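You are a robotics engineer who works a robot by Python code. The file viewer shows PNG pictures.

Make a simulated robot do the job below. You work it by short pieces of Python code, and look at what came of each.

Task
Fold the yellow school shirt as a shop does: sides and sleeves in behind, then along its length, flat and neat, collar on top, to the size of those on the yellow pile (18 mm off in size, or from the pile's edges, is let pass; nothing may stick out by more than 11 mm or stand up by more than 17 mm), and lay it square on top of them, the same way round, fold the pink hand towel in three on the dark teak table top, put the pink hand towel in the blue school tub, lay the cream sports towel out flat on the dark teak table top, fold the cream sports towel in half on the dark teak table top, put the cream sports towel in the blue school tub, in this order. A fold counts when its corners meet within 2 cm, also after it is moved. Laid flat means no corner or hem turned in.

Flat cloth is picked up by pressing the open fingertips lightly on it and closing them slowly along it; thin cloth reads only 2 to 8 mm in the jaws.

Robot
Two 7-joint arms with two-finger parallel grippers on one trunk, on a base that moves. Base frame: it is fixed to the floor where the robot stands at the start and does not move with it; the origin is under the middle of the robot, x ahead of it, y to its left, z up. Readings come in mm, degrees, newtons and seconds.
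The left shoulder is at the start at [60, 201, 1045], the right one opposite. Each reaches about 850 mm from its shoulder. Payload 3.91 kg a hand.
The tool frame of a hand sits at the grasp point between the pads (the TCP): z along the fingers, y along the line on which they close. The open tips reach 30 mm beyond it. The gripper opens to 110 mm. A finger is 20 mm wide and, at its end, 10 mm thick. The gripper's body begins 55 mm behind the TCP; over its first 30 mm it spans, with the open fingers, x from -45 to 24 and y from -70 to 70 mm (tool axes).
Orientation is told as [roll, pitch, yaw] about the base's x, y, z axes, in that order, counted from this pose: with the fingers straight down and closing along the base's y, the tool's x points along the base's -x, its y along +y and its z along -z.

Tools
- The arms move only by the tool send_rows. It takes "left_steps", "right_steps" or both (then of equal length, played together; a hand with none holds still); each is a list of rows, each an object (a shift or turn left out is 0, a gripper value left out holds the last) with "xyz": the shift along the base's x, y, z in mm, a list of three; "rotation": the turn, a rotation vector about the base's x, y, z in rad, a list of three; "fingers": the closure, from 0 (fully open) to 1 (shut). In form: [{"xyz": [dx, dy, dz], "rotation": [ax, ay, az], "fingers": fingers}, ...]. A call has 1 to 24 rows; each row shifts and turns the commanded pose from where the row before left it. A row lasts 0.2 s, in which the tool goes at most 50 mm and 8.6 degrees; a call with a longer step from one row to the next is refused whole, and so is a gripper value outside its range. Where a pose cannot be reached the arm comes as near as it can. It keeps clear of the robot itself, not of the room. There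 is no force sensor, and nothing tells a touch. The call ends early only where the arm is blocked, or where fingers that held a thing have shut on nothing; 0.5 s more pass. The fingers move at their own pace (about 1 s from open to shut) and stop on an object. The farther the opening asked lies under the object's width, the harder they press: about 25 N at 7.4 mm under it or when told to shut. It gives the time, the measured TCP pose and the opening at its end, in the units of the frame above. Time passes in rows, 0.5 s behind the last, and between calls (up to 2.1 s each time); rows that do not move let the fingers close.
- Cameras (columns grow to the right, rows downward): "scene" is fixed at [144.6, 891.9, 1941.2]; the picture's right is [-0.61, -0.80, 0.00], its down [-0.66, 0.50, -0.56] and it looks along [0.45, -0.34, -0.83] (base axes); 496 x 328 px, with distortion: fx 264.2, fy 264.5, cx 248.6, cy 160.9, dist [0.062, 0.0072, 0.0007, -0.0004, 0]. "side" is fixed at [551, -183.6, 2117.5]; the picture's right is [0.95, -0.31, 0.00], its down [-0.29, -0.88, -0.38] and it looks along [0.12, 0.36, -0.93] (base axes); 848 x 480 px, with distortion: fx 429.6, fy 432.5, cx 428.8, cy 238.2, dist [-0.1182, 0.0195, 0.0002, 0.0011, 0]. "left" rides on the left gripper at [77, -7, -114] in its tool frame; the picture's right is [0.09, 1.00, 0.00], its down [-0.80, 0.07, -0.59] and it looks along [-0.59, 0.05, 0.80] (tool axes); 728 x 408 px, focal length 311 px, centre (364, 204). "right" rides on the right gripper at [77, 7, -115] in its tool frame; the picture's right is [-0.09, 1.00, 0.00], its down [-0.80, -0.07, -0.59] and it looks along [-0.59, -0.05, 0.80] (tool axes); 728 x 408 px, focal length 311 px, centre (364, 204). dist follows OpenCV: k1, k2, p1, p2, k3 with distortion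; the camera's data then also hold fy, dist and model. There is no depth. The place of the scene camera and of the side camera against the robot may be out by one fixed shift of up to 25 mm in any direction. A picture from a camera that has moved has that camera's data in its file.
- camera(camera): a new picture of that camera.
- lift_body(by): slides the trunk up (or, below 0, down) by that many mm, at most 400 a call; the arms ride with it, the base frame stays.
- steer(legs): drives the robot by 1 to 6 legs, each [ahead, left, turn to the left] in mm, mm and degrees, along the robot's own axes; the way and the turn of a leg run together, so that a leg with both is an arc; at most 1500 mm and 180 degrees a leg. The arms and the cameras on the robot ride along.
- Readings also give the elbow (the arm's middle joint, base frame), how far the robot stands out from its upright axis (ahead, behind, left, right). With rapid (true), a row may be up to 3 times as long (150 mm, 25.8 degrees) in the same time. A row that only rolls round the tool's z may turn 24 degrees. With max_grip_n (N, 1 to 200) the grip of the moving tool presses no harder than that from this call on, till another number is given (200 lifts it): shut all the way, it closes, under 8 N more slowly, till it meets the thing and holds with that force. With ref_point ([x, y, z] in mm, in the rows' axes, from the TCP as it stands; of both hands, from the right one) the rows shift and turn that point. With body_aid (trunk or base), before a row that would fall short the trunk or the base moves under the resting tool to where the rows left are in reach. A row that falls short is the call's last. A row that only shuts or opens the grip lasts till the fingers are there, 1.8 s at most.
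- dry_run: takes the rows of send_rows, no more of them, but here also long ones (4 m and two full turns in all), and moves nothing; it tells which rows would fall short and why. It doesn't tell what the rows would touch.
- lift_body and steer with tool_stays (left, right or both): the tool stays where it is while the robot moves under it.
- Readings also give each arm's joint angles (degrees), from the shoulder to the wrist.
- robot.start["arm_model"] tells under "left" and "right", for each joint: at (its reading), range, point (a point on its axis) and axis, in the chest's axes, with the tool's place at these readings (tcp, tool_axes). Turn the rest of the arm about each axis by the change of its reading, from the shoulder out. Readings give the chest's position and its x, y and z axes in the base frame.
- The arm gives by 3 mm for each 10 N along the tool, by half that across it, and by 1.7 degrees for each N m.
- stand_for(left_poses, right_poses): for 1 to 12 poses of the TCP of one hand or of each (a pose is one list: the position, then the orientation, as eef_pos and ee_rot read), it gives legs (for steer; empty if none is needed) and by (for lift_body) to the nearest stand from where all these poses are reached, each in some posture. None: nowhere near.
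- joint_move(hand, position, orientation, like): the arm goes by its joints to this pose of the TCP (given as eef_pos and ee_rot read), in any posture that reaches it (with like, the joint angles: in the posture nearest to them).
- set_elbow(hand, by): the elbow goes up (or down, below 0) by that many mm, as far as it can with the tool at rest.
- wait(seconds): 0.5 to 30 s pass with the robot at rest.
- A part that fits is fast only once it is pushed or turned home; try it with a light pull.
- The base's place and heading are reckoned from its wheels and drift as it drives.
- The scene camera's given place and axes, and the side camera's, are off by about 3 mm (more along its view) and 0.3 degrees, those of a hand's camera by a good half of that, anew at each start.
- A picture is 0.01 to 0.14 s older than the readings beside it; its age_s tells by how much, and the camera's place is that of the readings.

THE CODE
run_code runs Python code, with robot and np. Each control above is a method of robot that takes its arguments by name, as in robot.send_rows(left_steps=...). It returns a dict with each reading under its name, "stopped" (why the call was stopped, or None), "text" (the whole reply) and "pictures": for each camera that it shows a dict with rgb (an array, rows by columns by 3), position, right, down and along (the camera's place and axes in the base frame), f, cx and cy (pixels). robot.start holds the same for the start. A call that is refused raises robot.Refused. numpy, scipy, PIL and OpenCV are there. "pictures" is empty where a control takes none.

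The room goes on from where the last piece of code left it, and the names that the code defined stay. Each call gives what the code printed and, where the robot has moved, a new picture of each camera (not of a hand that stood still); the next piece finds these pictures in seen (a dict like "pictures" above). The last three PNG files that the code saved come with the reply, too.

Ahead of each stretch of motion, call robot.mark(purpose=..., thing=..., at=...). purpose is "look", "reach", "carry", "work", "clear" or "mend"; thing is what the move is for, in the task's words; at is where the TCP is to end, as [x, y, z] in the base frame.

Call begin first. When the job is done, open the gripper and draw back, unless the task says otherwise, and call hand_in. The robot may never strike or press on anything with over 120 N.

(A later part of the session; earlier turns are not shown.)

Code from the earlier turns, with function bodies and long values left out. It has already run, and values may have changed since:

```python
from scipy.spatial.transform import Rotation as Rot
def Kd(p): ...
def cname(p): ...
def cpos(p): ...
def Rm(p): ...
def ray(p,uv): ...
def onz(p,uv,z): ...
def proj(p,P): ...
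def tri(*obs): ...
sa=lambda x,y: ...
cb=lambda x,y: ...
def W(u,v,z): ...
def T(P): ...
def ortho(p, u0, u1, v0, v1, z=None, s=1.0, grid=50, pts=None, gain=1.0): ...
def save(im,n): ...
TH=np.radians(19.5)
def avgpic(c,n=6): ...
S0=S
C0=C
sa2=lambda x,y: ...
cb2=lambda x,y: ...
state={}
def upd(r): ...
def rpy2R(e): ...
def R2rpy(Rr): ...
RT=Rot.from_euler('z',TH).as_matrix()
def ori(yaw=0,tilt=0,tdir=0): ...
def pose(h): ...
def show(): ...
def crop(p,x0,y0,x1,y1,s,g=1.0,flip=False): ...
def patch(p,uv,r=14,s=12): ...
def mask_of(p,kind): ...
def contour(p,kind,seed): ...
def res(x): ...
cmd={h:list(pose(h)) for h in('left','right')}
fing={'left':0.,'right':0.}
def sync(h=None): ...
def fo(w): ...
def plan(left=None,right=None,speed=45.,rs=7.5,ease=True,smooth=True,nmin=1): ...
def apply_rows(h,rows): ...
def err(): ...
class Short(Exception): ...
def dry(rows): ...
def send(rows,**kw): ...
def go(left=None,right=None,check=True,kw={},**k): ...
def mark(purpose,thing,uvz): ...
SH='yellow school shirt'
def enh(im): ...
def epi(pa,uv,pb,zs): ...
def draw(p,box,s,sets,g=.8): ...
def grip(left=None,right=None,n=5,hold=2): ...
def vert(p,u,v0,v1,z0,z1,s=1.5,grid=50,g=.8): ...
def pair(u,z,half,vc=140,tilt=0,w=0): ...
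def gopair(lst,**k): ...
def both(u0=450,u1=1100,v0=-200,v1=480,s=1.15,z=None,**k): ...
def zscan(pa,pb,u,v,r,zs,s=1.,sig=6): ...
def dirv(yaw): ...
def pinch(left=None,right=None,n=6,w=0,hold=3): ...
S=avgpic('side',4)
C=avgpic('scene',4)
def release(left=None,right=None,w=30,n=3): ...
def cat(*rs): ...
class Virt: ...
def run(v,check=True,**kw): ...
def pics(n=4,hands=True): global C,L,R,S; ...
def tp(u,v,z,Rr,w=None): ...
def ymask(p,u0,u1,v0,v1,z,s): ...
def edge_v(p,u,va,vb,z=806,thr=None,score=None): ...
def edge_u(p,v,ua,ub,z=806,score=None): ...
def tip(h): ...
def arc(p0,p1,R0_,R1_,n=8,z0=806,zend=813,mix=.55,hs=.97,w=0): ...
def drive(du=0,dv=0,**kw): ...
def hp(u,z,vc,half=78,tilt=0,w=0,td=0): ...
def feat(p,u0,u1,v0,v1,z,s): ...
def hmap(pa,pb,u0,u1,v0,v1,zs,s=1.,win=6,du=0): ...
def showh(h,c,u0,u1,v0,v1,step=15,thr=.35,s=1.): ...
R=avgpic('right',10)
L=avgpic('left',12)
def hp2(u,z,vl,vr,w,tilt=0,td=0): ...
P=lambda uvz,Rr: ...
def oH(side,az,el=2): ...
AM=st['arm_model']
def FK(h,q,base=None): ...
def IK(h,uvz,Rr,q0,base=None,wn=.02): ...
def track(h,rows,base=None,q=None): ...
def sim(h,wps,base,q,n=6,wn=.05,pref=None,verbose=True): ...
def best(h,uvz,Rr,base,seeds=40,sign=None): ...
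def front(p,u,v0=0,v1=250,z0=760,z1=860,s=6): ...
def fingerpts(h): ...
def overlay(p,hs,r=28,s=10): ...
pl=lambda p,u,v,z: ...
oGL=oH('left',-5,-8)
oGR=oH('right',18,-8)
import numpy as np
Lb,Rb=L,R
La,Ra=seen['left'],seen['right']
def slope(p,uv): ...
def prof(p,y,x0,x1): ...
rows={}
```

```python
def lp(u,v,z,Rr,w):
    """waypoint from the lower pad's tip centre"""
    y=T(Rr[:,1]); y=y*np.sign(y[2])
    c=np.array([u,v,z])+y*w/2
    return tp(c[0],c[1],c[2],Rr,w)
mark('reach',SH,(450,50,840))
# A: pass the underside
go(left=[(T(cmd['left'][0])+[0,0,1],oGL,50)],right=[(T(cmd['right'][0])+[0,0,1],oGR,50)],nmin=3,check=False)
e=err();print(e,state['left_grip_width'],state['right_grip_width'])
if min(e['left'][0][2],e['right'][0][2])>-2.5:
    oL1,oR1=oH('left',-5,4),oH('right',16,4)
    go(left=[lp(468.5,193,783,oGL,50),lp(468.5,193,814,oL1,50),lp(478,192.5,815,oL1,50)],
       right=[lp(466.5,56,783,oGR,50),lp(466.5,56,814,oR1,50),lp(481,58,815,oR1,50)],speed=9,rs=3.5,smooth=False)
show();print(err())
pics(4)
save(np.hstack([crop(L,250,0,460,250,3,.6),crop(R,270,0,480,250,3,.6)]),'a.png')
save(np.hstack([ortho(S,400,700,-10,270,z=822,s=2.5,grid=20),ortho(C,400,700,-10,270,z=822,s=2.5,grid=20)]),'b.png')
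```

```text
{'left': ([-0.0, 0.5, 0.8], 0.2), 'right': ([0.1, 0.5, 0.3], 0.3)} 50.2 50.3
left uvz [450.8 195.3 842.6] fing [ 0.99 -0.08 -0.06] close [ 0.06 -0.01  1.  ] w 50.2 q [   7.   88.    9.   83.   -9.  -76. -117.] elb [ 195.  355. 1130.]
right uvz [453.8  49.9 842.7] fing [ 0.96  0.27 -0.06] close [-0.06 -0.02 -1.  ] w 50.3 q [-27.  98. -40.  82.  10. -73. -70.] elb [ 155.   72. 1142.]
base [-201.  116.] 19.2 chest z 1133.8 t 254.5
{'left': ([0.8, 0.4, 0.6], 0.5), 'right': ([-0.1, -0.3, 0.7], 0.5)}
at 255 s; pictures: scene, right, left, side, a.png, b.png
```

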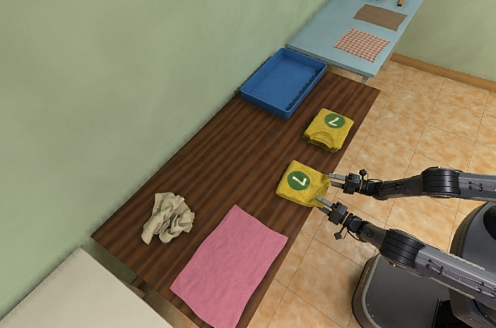

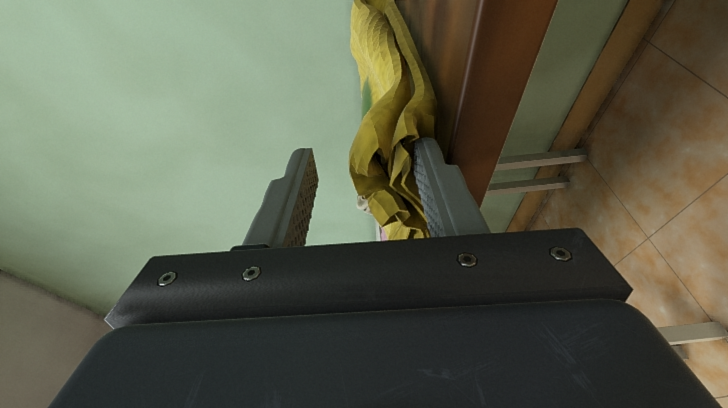

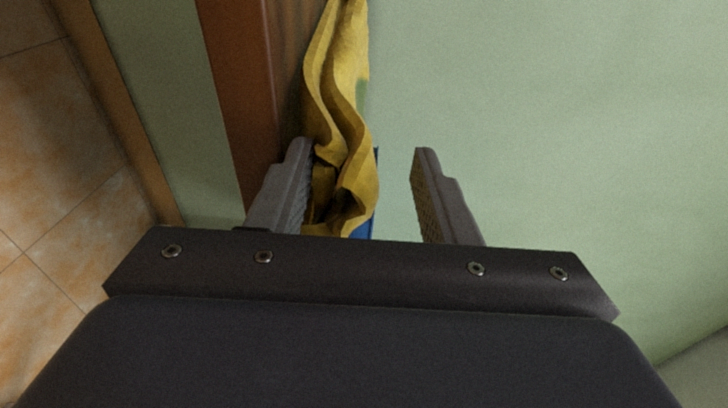

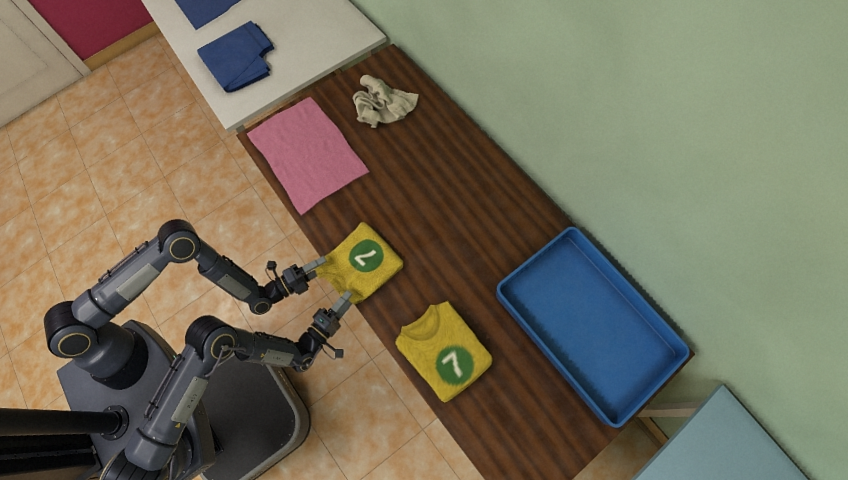

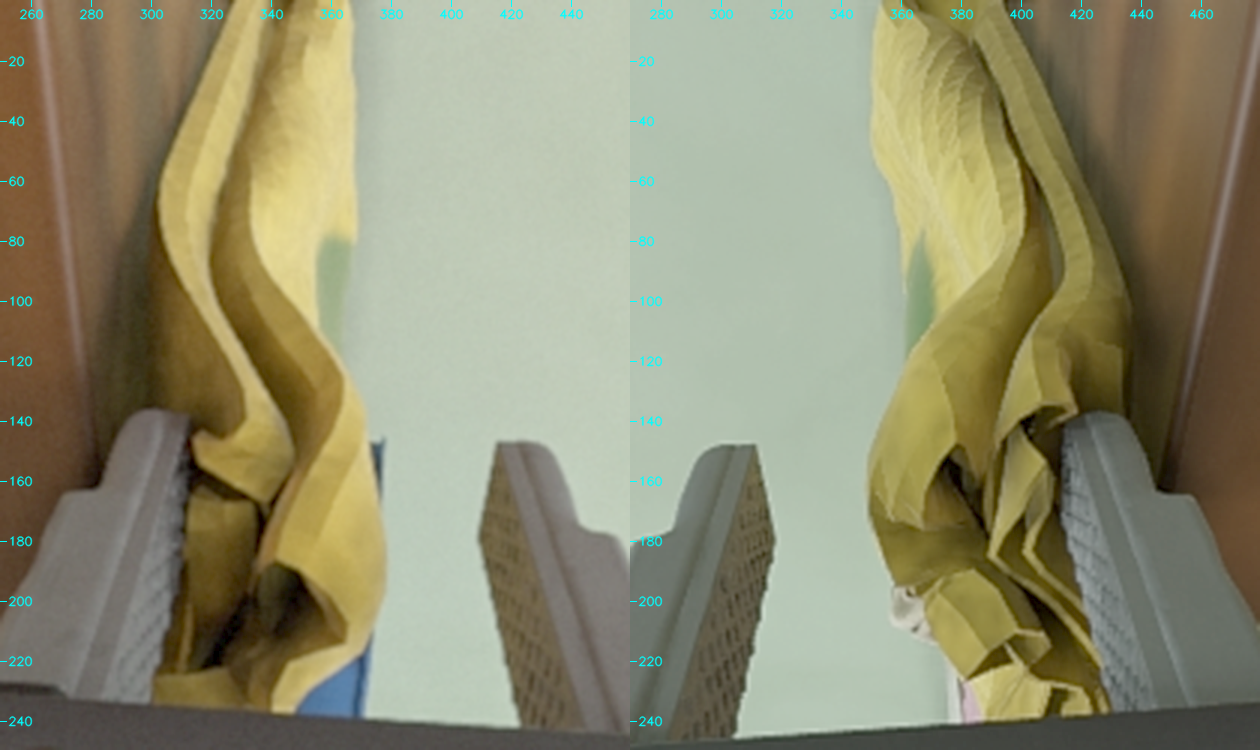

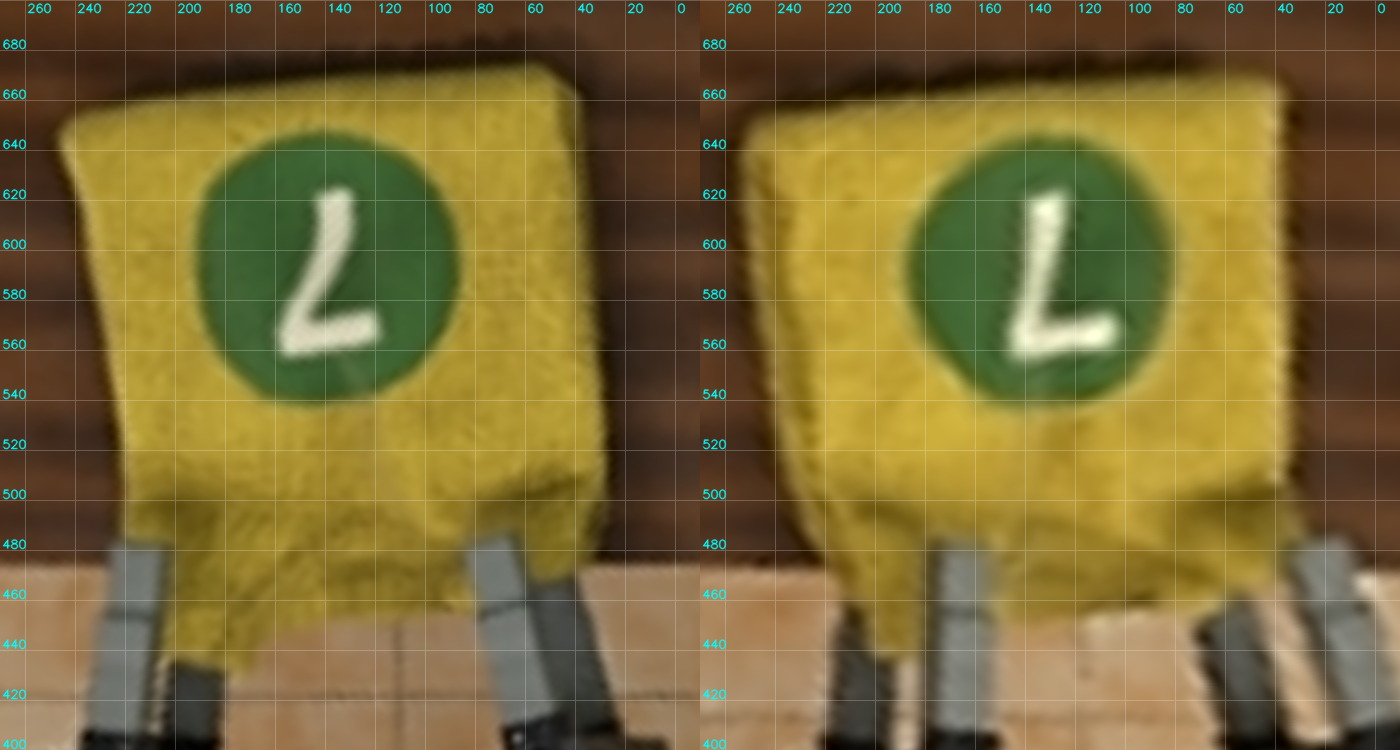

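```python
pics(8)
def padgrid(h,side=-1):
    p,Rr=pose(h);w=state[h+'_grip_width']/2
    sy=side*np.sign(Rr[2,1])
    return [np.array([p+Rr@np.array([sx,sy*w,z]) for z in(30,20,10,0)]) for sx in(-10,10)]
save(draw(R,(330,60,470,245),7,[proj(R,g) for g in padgrid('right')],.55),'a.png')
save(draw(L,(265,60,405,245),7,[proj(L,g) for g in padgrid('left')],.55),'b.png')
```

```text
at 255 s; pictures: a.png, b.png
```

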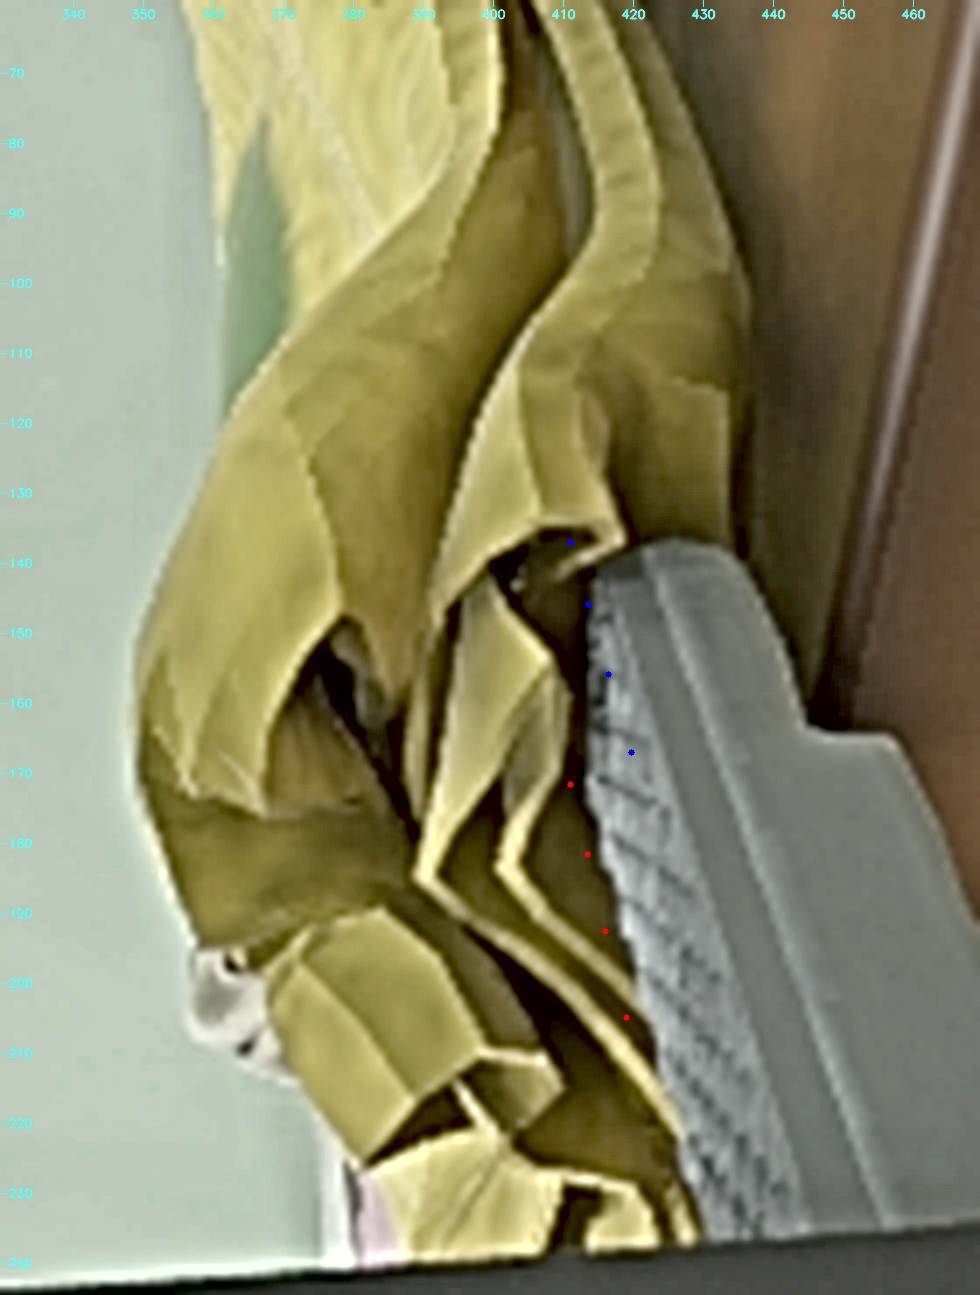

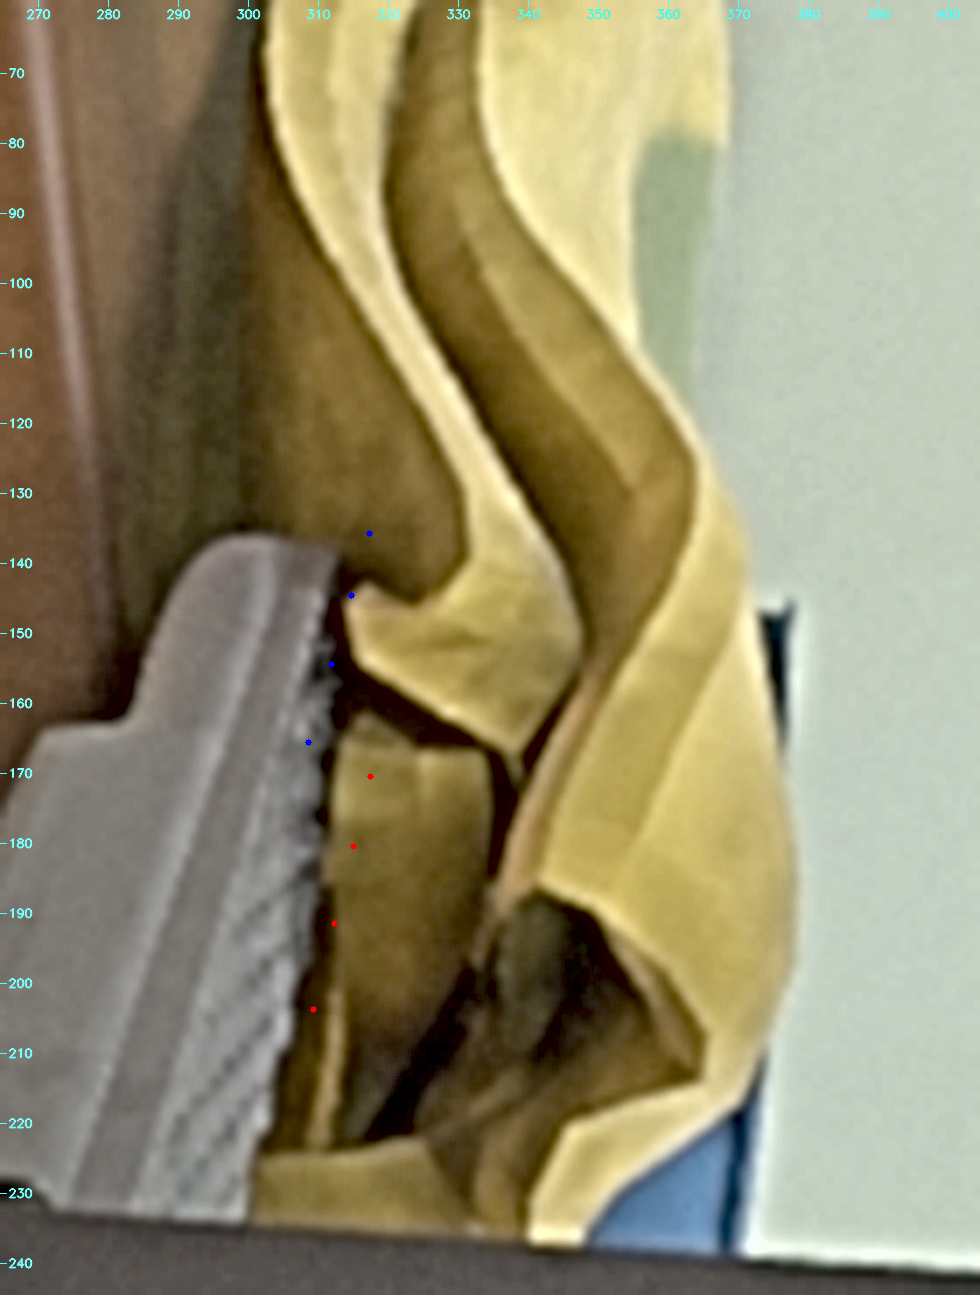

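```python
mark('reach',SH,(453,50,838))
pinch(left=(0,0,-5),right=(0,0,-5))
show();print(err())
pics(4)
save(np.hstack([crop(L,260,0,460,250,3,.6),crop(R,270,0,470,250,3,.6)]),'a.png')
save(np.hstack([ortho(S,400,700,-10,270,z=826,s=2.5,grid=20),ortho(C,400,700,-10,270,z=826,s=2.5,grid=20)]),'b.png')
print(tip('left'),tip('right'))
```

```text
left uvz [450.4 195.2 837.6] fing [ 0.99 -0.08 -0.07] close [ 0.07 -0.01  1.  ] w 7.9 q [   7.   89.    8.   83.   -9.  -75. -117.] elb [ 194.  354. 1126.]
right uvz [453.4  49.7 837.1] fing [ 0.96  0.27 -0.07] close [-0.07 -0.02 -1.  ] w 7.7 q [-27.  99. -40.  81.  10. -73. -70.] elb [ 156.   72. 1138.]
base [-201.  116.] 19.2 chest z 1133.8 t 268.4
{'left': ([0.5, 0.2, 0.6], 0.2), 'right': ([-0.5, -0.5, 0.1], 0.4)}
[479.72378414 192.34345849 834.92746929] [482.68049824  58.48402077 834.92759648]
at 269 s; pictures: scene, right, left, side, a.png, b.png
```

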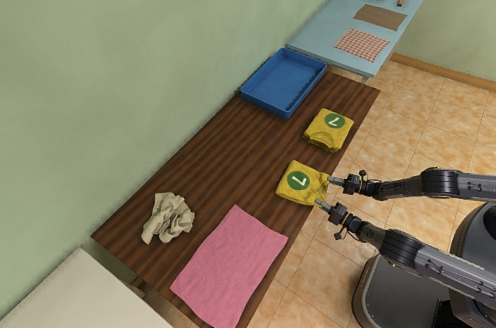

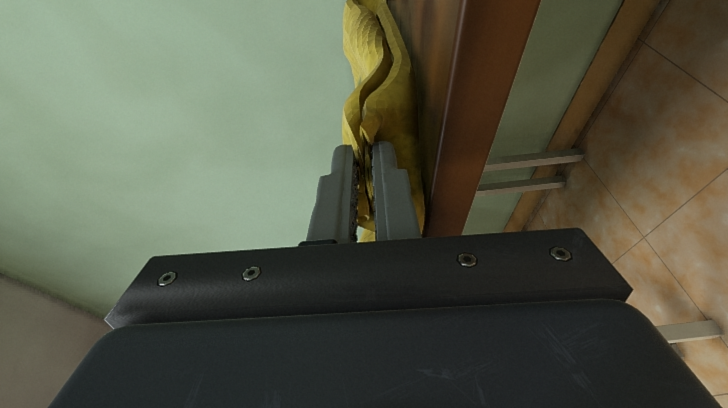

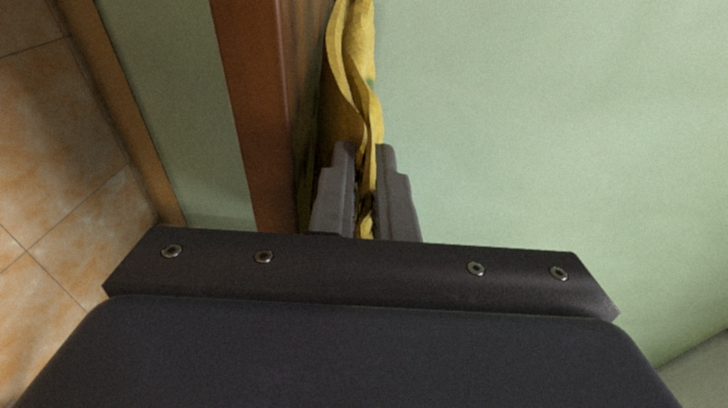

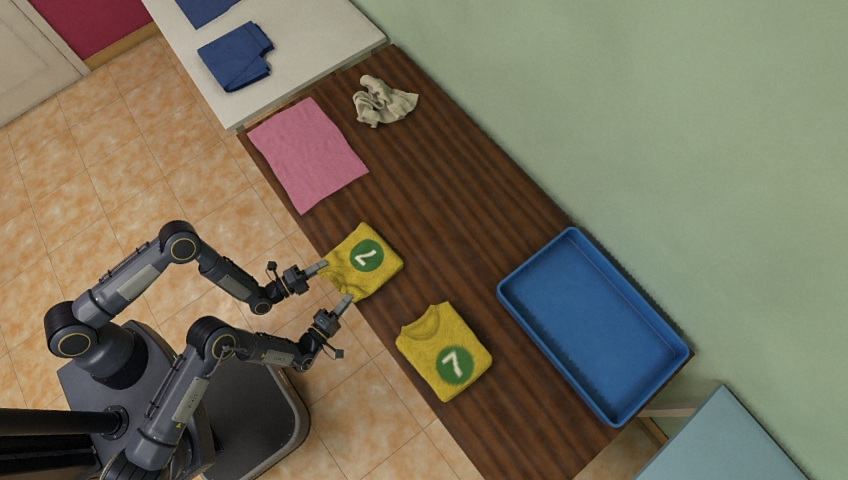

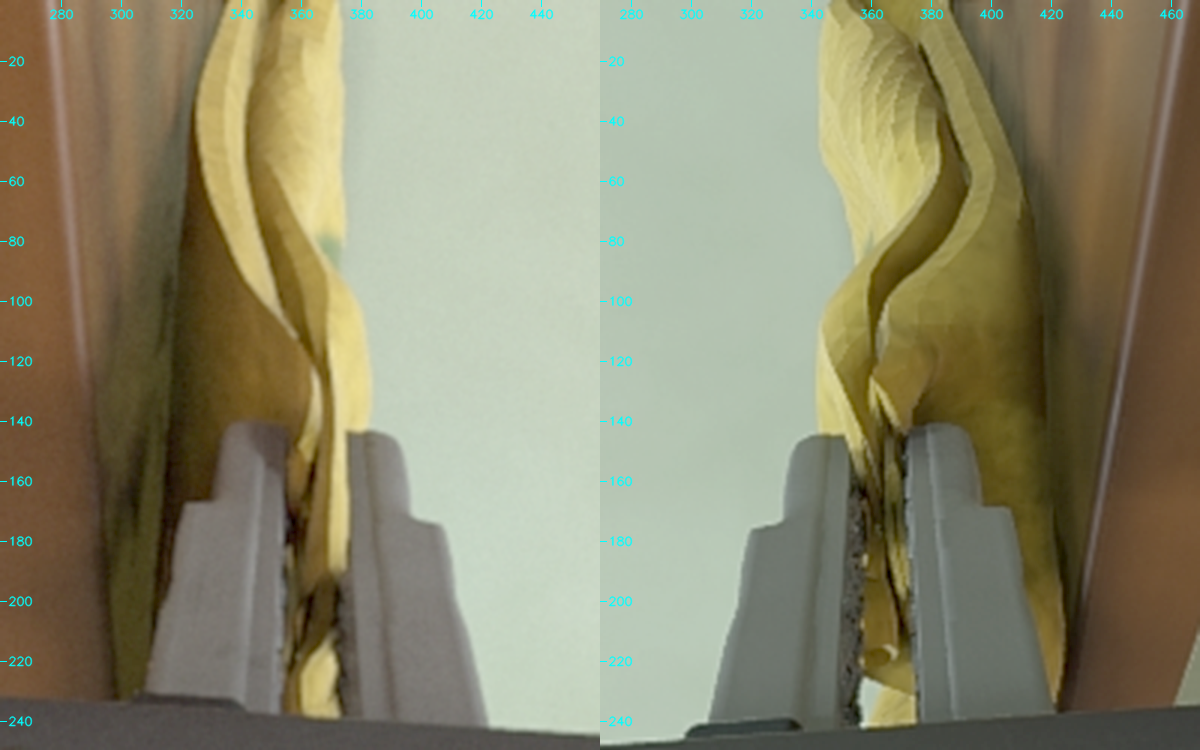

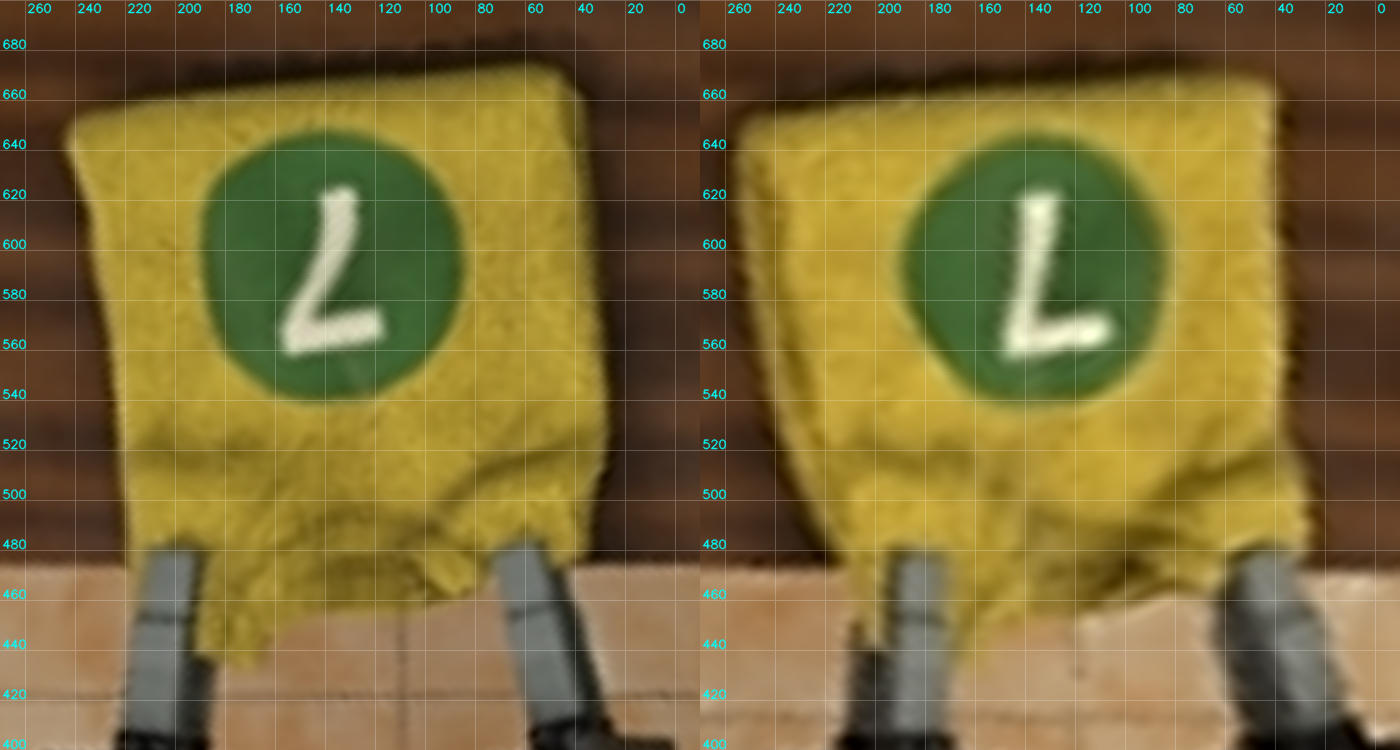

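```python
import linecache
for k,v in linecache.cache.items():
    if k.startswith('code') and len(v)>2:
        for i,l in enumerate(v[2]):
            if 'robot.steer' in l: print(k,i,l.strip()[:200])
Rz=lambda a:Rot.from_euler('z',a,degrees=True).as_matrix()
Ry=lambda a:Rot.from_euler('y',a,degrees=True).as_matrix()
F0=RT@Rz(7)@Ry(4)
REL={h:F0.T@cmd[h][1] for h in cmd}
def pk(u,v,z,az,pitch,w=None,da=17,half=69,dz=0):
    Fm=Rz(az)@Ry(pitch);o={}
    for h,s in(('left',1),('right',-1)):
        t=np.array([u,v,z])+Fm@np.array([s*da/2,s*half,0])
        o[h]=tp(t[0],t[1],t[2],RT@Fm@REL[h],w)
    return o
q0={h:np.array(state[h+'_joint angles']) for h in cmd}
lo,hi=np.array(AM['left']['range']).T
seq=[(609,-350,1080,-90,35),(609,-290,985,-90,35),(609,-175,858,-90,24),(609,-120,885,-90,24)]
def evalbase(b,verbose=False):
    m=[];out=[]
    for h in cmd:
        q=q0[h].copy();mm=99
        for s_ in seq:
            w=pk(*s_)[h]
            q,e=IK(h,w[0],w[1],q,b,.03)
            if e>1: q,e=IK(h,w[0],w[1],q,b,.003)
            mm=min(mm,(q-lo).min(),(hi-q).min()) if e<1 else min(mm,-e)
            if verbose: print(h,q.round(),round(e,1),'elb',T(FK(h,q,b)[2][3]).round(),'wr',T(FK(h,q,b)[2][5]).round())
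        m.append(round(float(mm),1))
    return m
for b in[(310,335,1134,-57),(310,335,1134,-65),(330,360,1134,-65),(330,330,1134,-70),(280,300,1134,-55),(300,380,1134,-60),(340,380,1134,-70)]:
    print(b,evalbase(b))
evalbase((310,335,1134,-60),True)
```

```text
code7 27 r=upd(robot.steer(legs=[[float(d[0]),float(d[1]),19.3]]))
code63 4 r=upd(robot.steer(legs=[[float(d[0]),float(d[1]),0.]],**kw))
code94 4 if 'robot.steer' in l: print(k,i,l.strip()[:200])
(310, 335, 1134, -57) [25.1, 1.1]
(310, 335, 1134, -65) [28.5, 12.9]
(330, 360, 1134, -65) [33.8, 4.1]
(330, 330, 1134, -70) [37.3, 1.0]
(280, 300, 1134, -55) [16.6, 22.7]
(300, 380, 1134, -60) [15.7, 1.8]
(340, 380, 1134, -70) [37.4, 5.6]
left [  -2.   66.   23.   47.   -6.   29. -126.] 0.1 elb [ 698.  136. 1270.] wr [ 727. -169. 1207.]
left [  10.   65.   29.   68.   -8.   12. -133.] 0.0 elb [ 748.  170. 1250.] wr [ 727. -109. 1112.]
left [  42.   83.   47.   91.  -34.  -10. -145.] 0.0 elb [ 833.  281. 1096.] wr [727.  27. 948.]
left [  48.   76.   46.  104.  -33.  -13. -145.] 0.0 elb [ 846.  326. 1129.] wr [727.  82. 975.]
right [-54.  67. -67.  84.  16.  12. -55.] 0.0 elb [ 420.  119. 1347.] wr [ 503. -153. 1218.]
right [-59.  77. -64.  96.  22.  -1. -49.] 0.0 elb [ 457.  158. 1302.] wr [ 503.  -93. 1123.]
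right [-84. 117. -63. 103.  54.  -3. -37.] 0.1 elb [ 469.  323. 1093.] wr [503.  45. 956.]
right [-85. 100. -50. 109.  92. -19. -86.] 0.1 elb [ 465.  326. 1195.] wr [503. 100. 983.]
at 269 s; pictures: none, as the robot has not moved
```

```python
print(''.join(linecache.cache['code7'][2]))
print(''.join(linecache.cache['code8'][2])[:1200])
for b in[(280,300,1134,-60),(290,310,1134,-62),(280,330,1134,-62),(300,320,1134,-60),(260,300,1134,-58),(260,270,1134,-58),(290,280,1134,-60)]:
    print(b,evalbase(b))
evalbase((285,305,1134,-60),True)
```

```text
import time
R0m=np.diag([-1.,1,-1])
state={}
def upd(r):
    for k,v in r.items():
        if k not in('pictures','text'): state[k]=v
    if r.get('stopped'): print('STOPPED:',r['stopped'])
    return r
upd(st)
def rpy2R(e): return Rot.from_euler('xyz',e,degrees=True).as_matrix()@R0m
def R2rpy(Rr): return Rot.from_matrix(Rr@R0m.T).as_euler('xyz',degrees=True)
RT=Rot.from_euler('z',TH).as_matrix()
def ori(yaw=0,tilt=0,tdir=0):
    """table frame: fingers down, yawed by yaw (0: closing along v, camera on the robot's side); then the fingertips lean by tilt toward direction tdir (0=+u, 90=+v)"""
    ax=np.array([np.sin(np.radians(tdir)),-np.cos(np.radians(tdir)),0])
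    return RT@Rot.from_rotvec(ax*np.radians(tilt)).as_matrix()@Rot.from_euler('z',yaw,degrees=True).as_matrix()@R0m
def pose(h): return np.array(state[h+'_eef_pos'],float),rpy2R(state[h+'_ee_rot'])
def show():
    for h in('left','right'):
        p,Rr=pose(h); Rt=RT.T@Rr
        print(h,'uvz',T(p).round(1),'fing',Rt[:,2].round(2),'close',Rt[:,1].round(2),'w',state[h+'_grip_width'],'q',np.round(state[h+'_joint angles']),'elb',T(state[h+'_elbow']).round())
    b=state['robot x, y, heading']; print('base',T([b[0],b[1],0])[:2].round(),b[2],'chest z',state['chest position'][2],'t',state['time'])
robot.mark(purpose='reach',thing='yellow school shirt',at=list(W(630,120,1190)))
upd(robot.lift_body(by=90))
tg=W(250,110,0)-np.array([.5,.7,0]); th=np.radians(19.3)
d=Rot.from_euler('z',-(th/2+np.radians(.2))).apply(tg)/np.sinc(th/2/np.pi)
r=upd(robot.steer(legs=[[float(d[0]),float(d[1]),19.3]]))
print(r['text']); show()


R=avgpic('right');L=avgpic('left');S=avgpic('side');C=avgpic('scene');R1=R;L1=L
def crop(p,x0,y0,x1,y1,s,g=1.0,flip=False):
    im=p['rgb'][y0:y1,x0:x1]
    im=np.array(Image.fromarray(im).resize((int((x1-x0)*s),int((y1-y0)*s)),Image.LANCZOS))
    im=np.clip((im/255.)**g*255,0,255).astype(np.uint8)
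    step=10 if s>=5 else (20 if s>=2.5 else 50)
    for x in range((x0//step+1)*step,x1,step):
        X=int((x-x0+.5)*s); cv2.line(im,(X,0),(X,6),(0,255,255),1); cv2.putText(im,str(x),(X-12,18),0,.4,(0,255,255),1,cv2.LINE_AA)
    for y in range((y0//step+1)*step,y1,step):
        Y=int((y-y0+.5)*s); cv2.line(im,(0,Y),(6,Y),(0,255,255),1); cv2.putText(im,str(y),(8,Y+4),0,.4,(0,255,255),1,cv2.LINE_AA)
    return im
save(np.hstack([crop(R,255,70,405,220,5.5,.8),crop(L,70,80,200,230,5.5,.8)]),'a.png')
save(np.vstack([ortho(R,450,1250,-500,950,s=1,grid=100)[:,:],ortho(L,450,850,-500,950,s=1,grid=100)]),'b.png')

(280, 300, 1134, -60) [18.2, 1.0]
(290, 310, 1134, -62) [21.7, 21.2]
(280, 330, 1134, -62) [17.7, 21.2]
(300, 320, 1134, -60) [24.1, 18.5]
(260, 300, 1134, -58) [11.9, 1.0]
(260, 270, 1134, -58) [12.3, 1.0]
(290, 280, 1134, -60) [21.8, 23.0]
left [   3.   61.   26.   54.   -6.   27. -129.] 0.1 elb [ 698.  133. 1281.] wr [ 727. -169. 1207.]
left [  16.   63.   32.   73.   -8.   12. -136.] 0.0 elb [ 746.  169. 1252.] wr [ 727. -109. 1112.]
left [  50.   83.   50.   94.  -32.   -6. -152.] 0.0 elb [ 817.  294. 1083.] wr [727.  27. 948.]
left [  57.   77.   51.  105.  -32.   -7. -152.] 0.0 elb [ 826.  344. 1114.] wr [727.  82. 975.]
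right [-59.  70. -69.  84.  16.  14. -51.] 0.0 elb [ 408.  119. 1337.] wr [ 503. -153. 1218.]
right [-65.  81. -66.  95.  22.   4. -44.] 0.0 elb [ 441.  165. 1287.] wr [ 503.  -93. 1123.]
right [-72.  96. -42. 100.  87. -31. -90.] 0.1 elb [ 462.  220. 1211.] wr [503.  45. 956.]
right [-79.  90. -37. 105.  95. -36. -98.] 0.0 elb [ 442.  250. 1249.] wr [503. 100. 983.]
at 269 s; pictures: none, as the robot has not moved
```

```python
def gopk(lst,**k):
    P=[pk(*a[:5],**(a[5] if len(a)>5 else {})) for a in lst]
    return go(left=[p['left'] for p in P],right=[p['right'] for p in P],**k)
mark('carry',SH,(609,-150,870))
gopk([(483,125,880,6,12,dict(da=15,half=68)),(505,125,960,3,24),(520,110,1040,-8,30),(523,61,1085,-30,32)],speed=30,rs=5.5)
show();print(err())
pics(3)
save(np.vstack([L['rgb'],R['rgb']]),'a.png')
save(np.hstack([crop(S,280,190,460,370,4),crop(C,240,100,375,235,720/135)]),'b.png')
```

```text
left uvz [ 545.5  136.2 1096.2] fing [ 0.61 -0.6  -0.52] close [ 0.45 -0.27  0.85] w 7.7 q [   2.   58.   21.   59.    8.   22. -139.] elb [ 147.  386. 1297.]
right uvz [ 458.4   13.7 1105.8] fing [ 0.81 -0.28 -0.52] close [-0.46  0.25 -0.85] w 7.5 q [-61.  70. -70.  88.  13.  10. -47.] elb [  11.  136. 1338.]
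base [-201.  116.] 19.2 chest z 1134.7 t 272.3
{'left': ([0.1, 1.2, 0.1], 0.3), 'right': ([0.2, 0.3, 0.6], 0.3)}
at 273 s; pictures: scene, right, left, side, a.png, b.png
```

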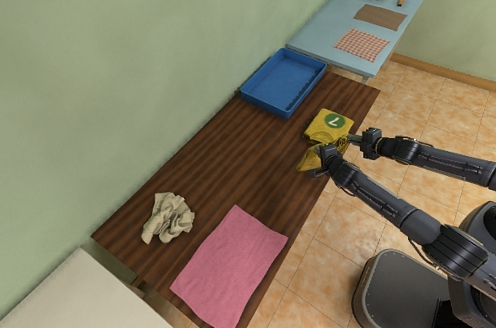

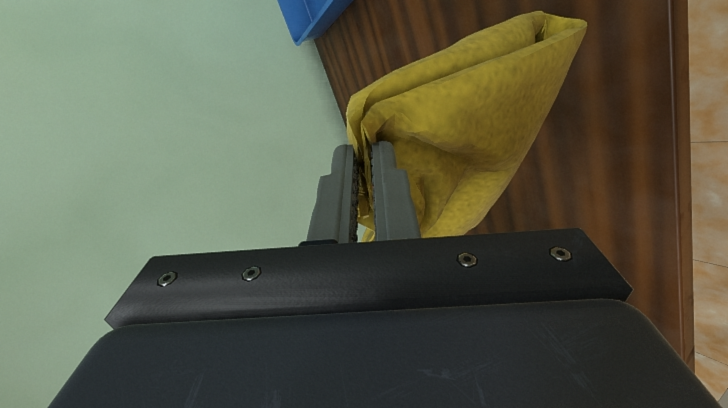

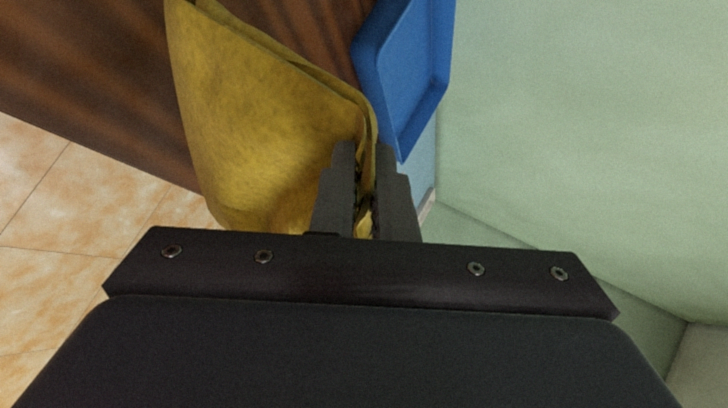

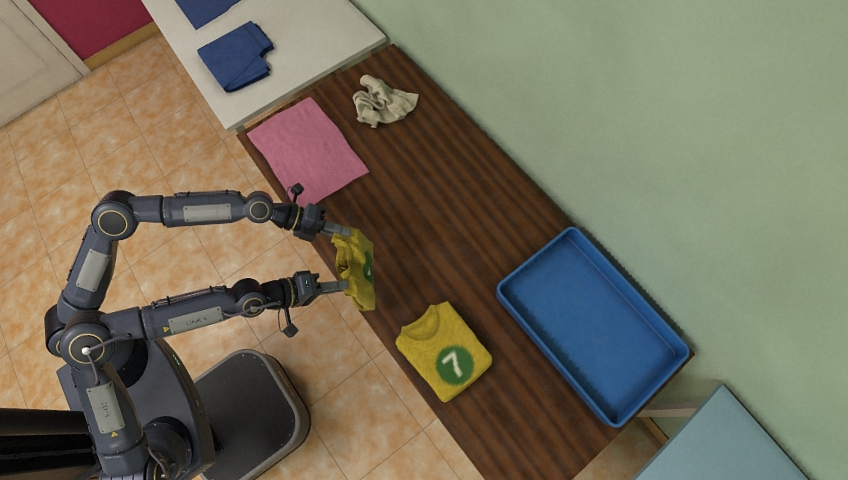

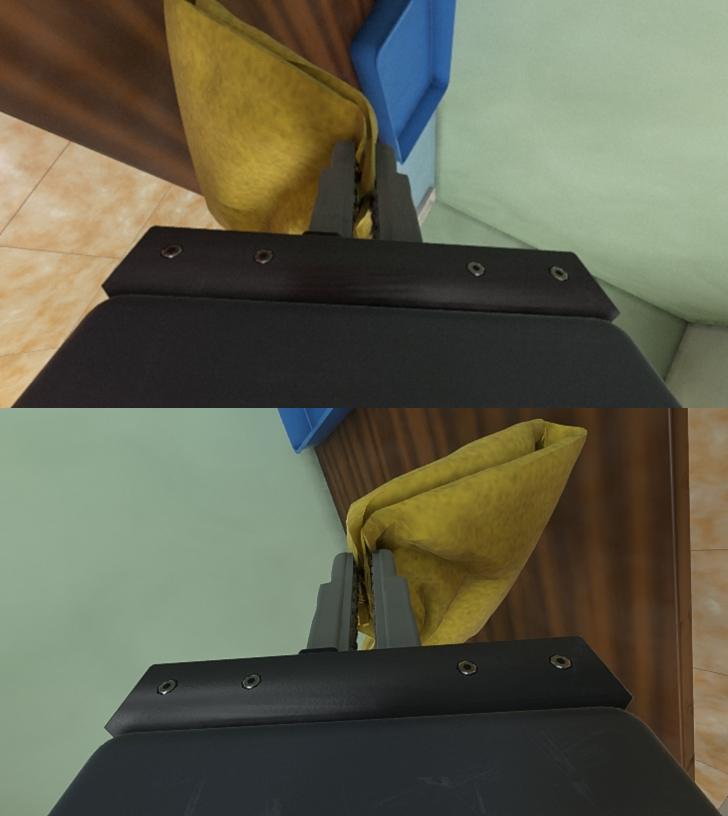

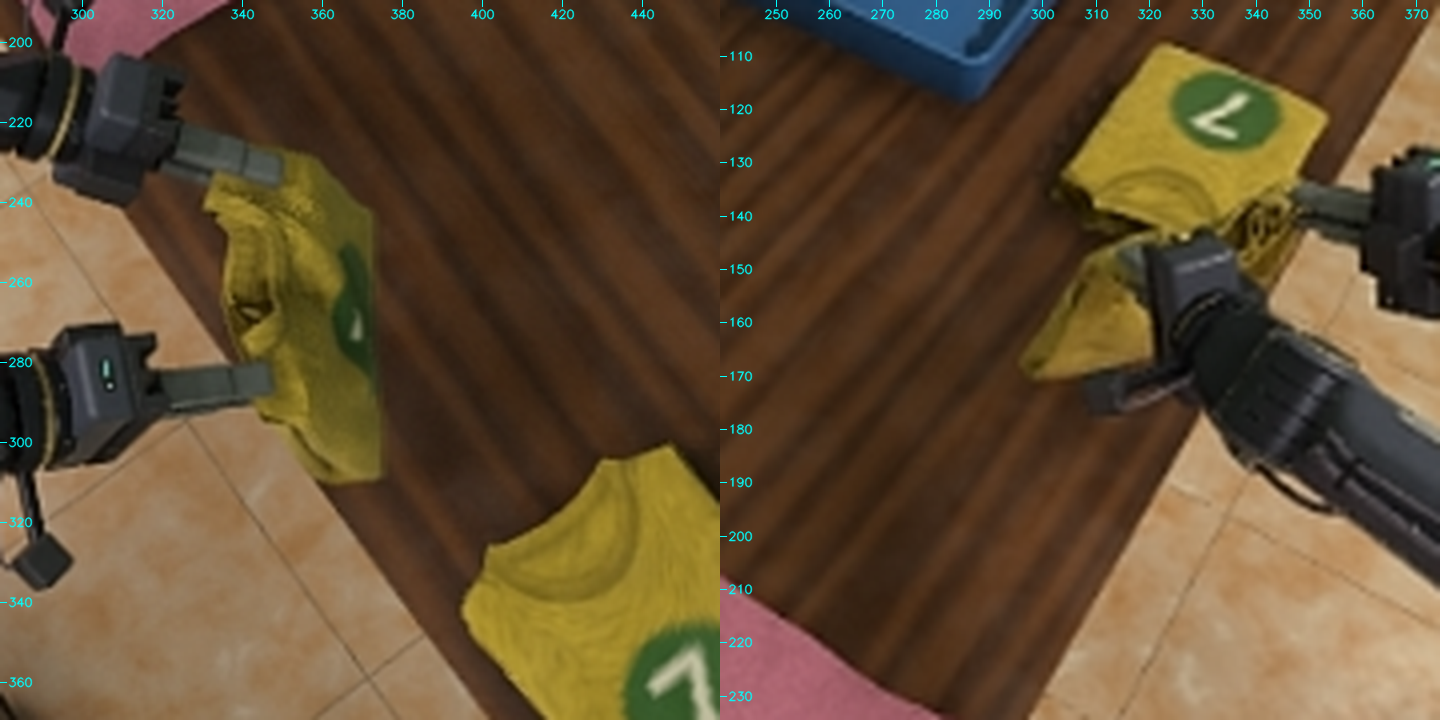

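```python
Spile=avgpic('side',8)
def goto(u,v,hd,**kw):
    """drive by one arc to table-frame stand (u,v), heading hd relative to the table"""
    before={h:pose(h) for h in cmd}
    b=state['robot x, y, heading'];th=np.radians(hd+np.degrees(TH)-b[2])
    D=W(u,v,0)-np.array([b[0],b[1],0])
    d=Rot.from_euler('z',-(np.radians(b[2])+th/2)).apply(D)/np.sinc(th/2/np.pi)
    r=upd(robot.steer(legs=[[float(d[0]),float(d[1]),float(np.degrees(th))]],**kw))
    b2=state['robot x, y, heading'];Rb=Rz(b2[2]-b[2])
    for h in cmd:
        cmd[h][0]=Rb@(cmd[h][0]-np.array([b[0],b[1],0]))+np.array([b2[0],b2[1],0]);cmd[h][1]=Rb@cmd[h][1]
    return r
mark('carry',SH,(609,-320,1100))
r=goto(295,305,-60)
show();print(err(),tip('left'),tip('right'))
pics(4)
save(np.vstack([L['rgb'],R['rgb']]),'a.png')
save(np.vstack([overlay(S,['left','right']),overlay(C,['left','right'],r=20,s=14)]),'b.png')
```

```text
left uvz [ 682.1 -339.9 1095.9] fing [-0.22 -0.83 -0.52] close [-0.02 -0.53  0.85] w 7.7 q [   2.   59.   21.   59.    8.   22. -139.] elb [ 704.  130. 1297.]
right uvz [ 532.  -323.6 1105.2] fing [ 0.15 -0.84 -0.52] close [-0.01  0.52 -0.85] w 7.4 q [-61.  70. -70.  88.  13.   9. -47.] elb [ 419.  125. 1338.]
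base [295. 305.] -41.4 chest z 1134.7 t 276.9
{'left': ([3.9, -3.5, -0.2], 0.3), 'right': ([2.5, -3.4, -0.0], 0.4)} [ 671.72357625 -361.20765143 1080.4897168 ] [ 533.86108099 -345.3592788  1089.49601284]
at 278 s; pictures: scene, right, left, side, a.png, b.png
```

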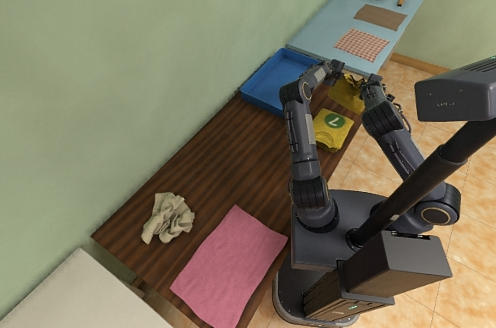

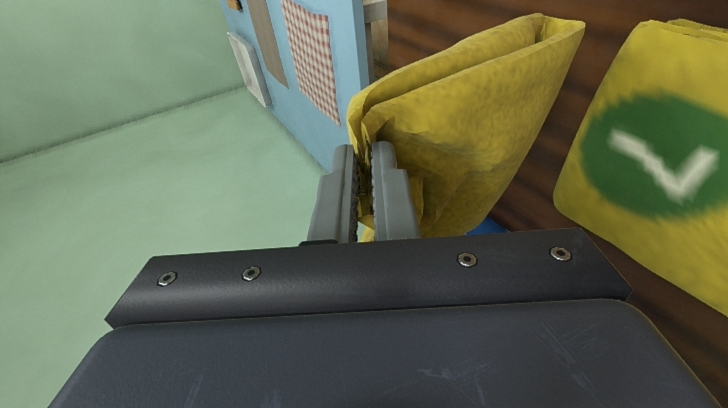

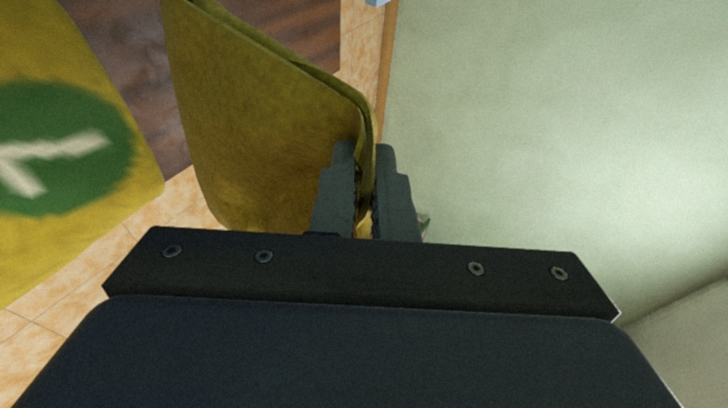

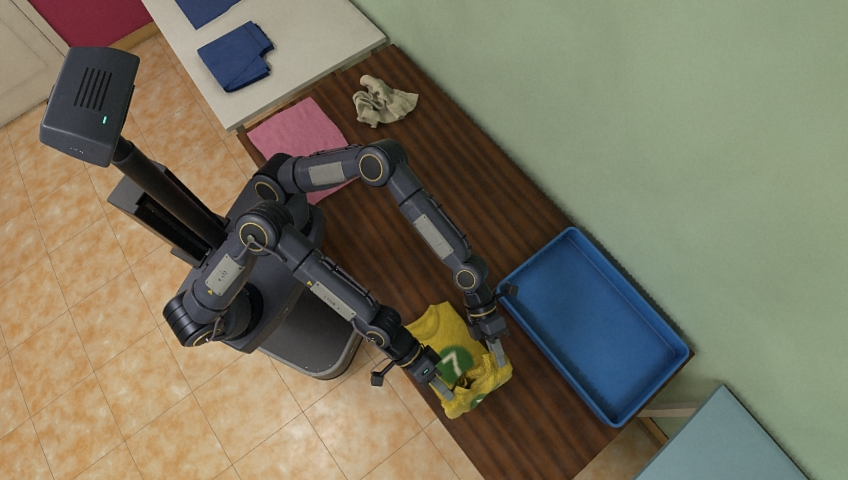

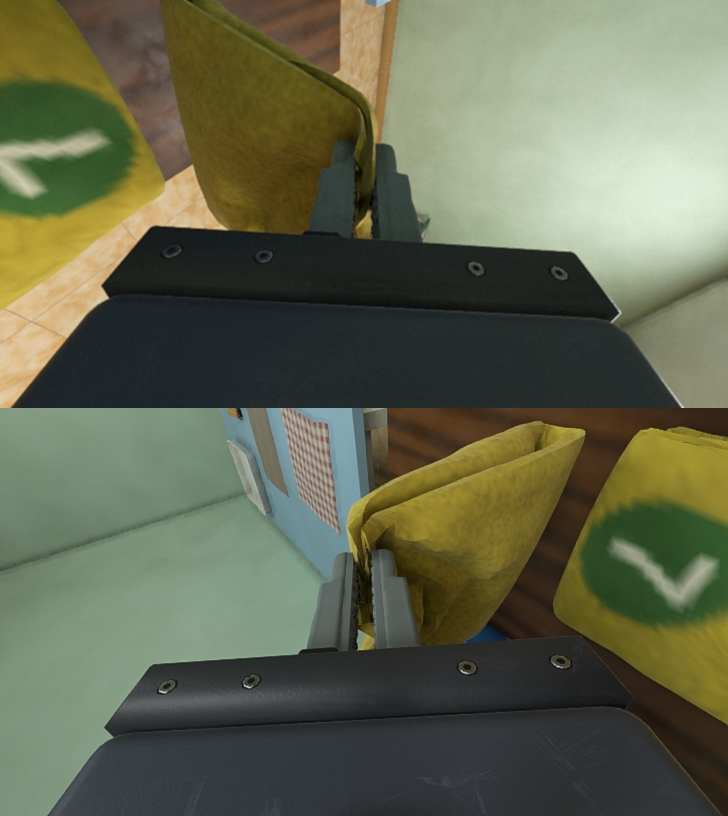

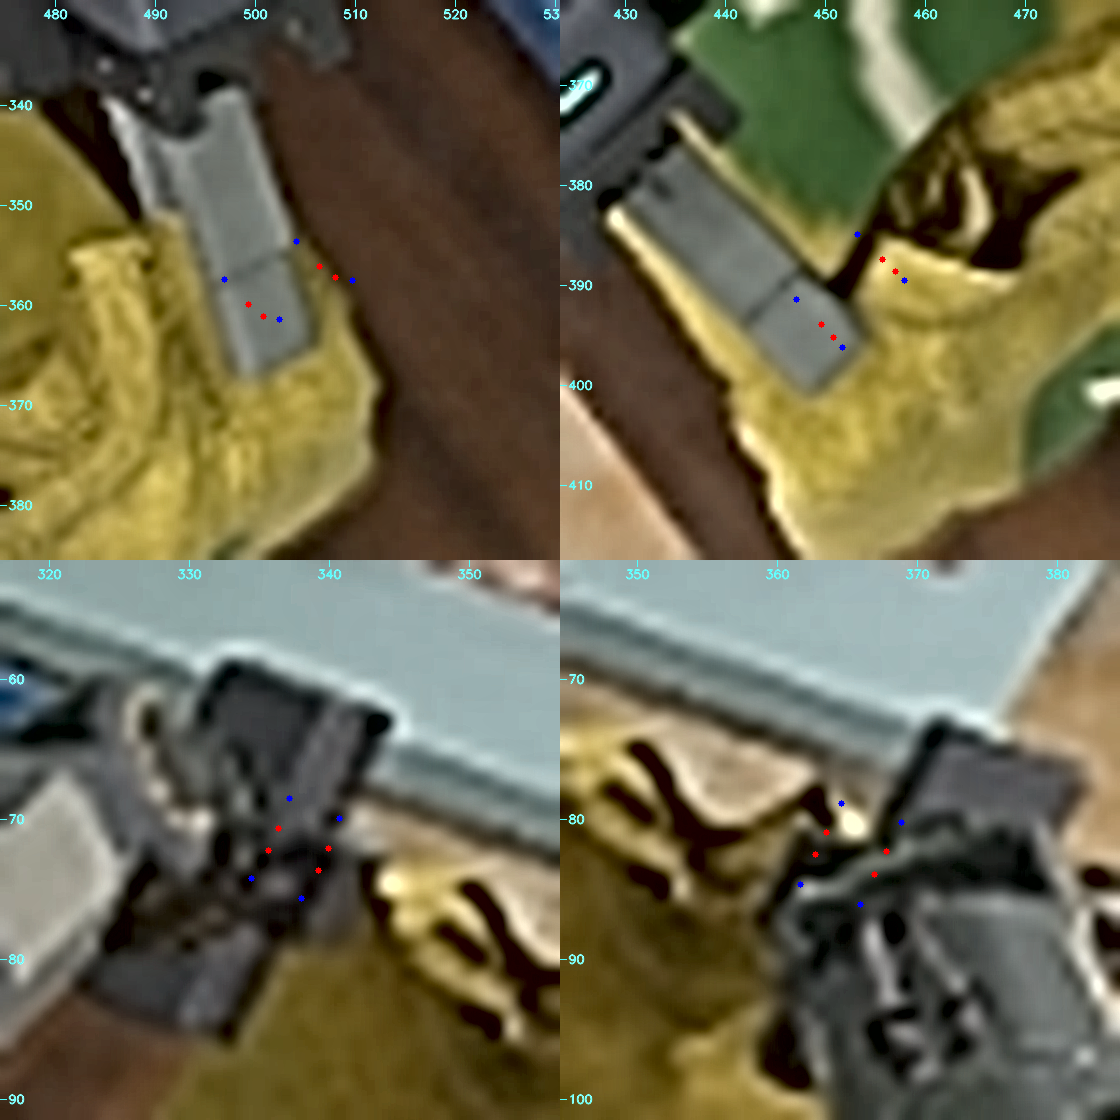

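```python
sync()
box=(490,730,-400,-110)
save(np.hstack([ortho(Spile,*box,z=842,s=1.8,grid=20),ortho(L,*box,z=842,s=1.8,grid=20),ortho(R,*box,z=842,s=1.8,grid=20)]),'a.png')
save(np.hstack([ortho(S0,*box,z=842,s=1.8,grid=20),ortho(C0,*box,z=842,s=1.8,grid=20)]),'b.png')
```

```text
at 278 s; pictures: a.png, b.png
```

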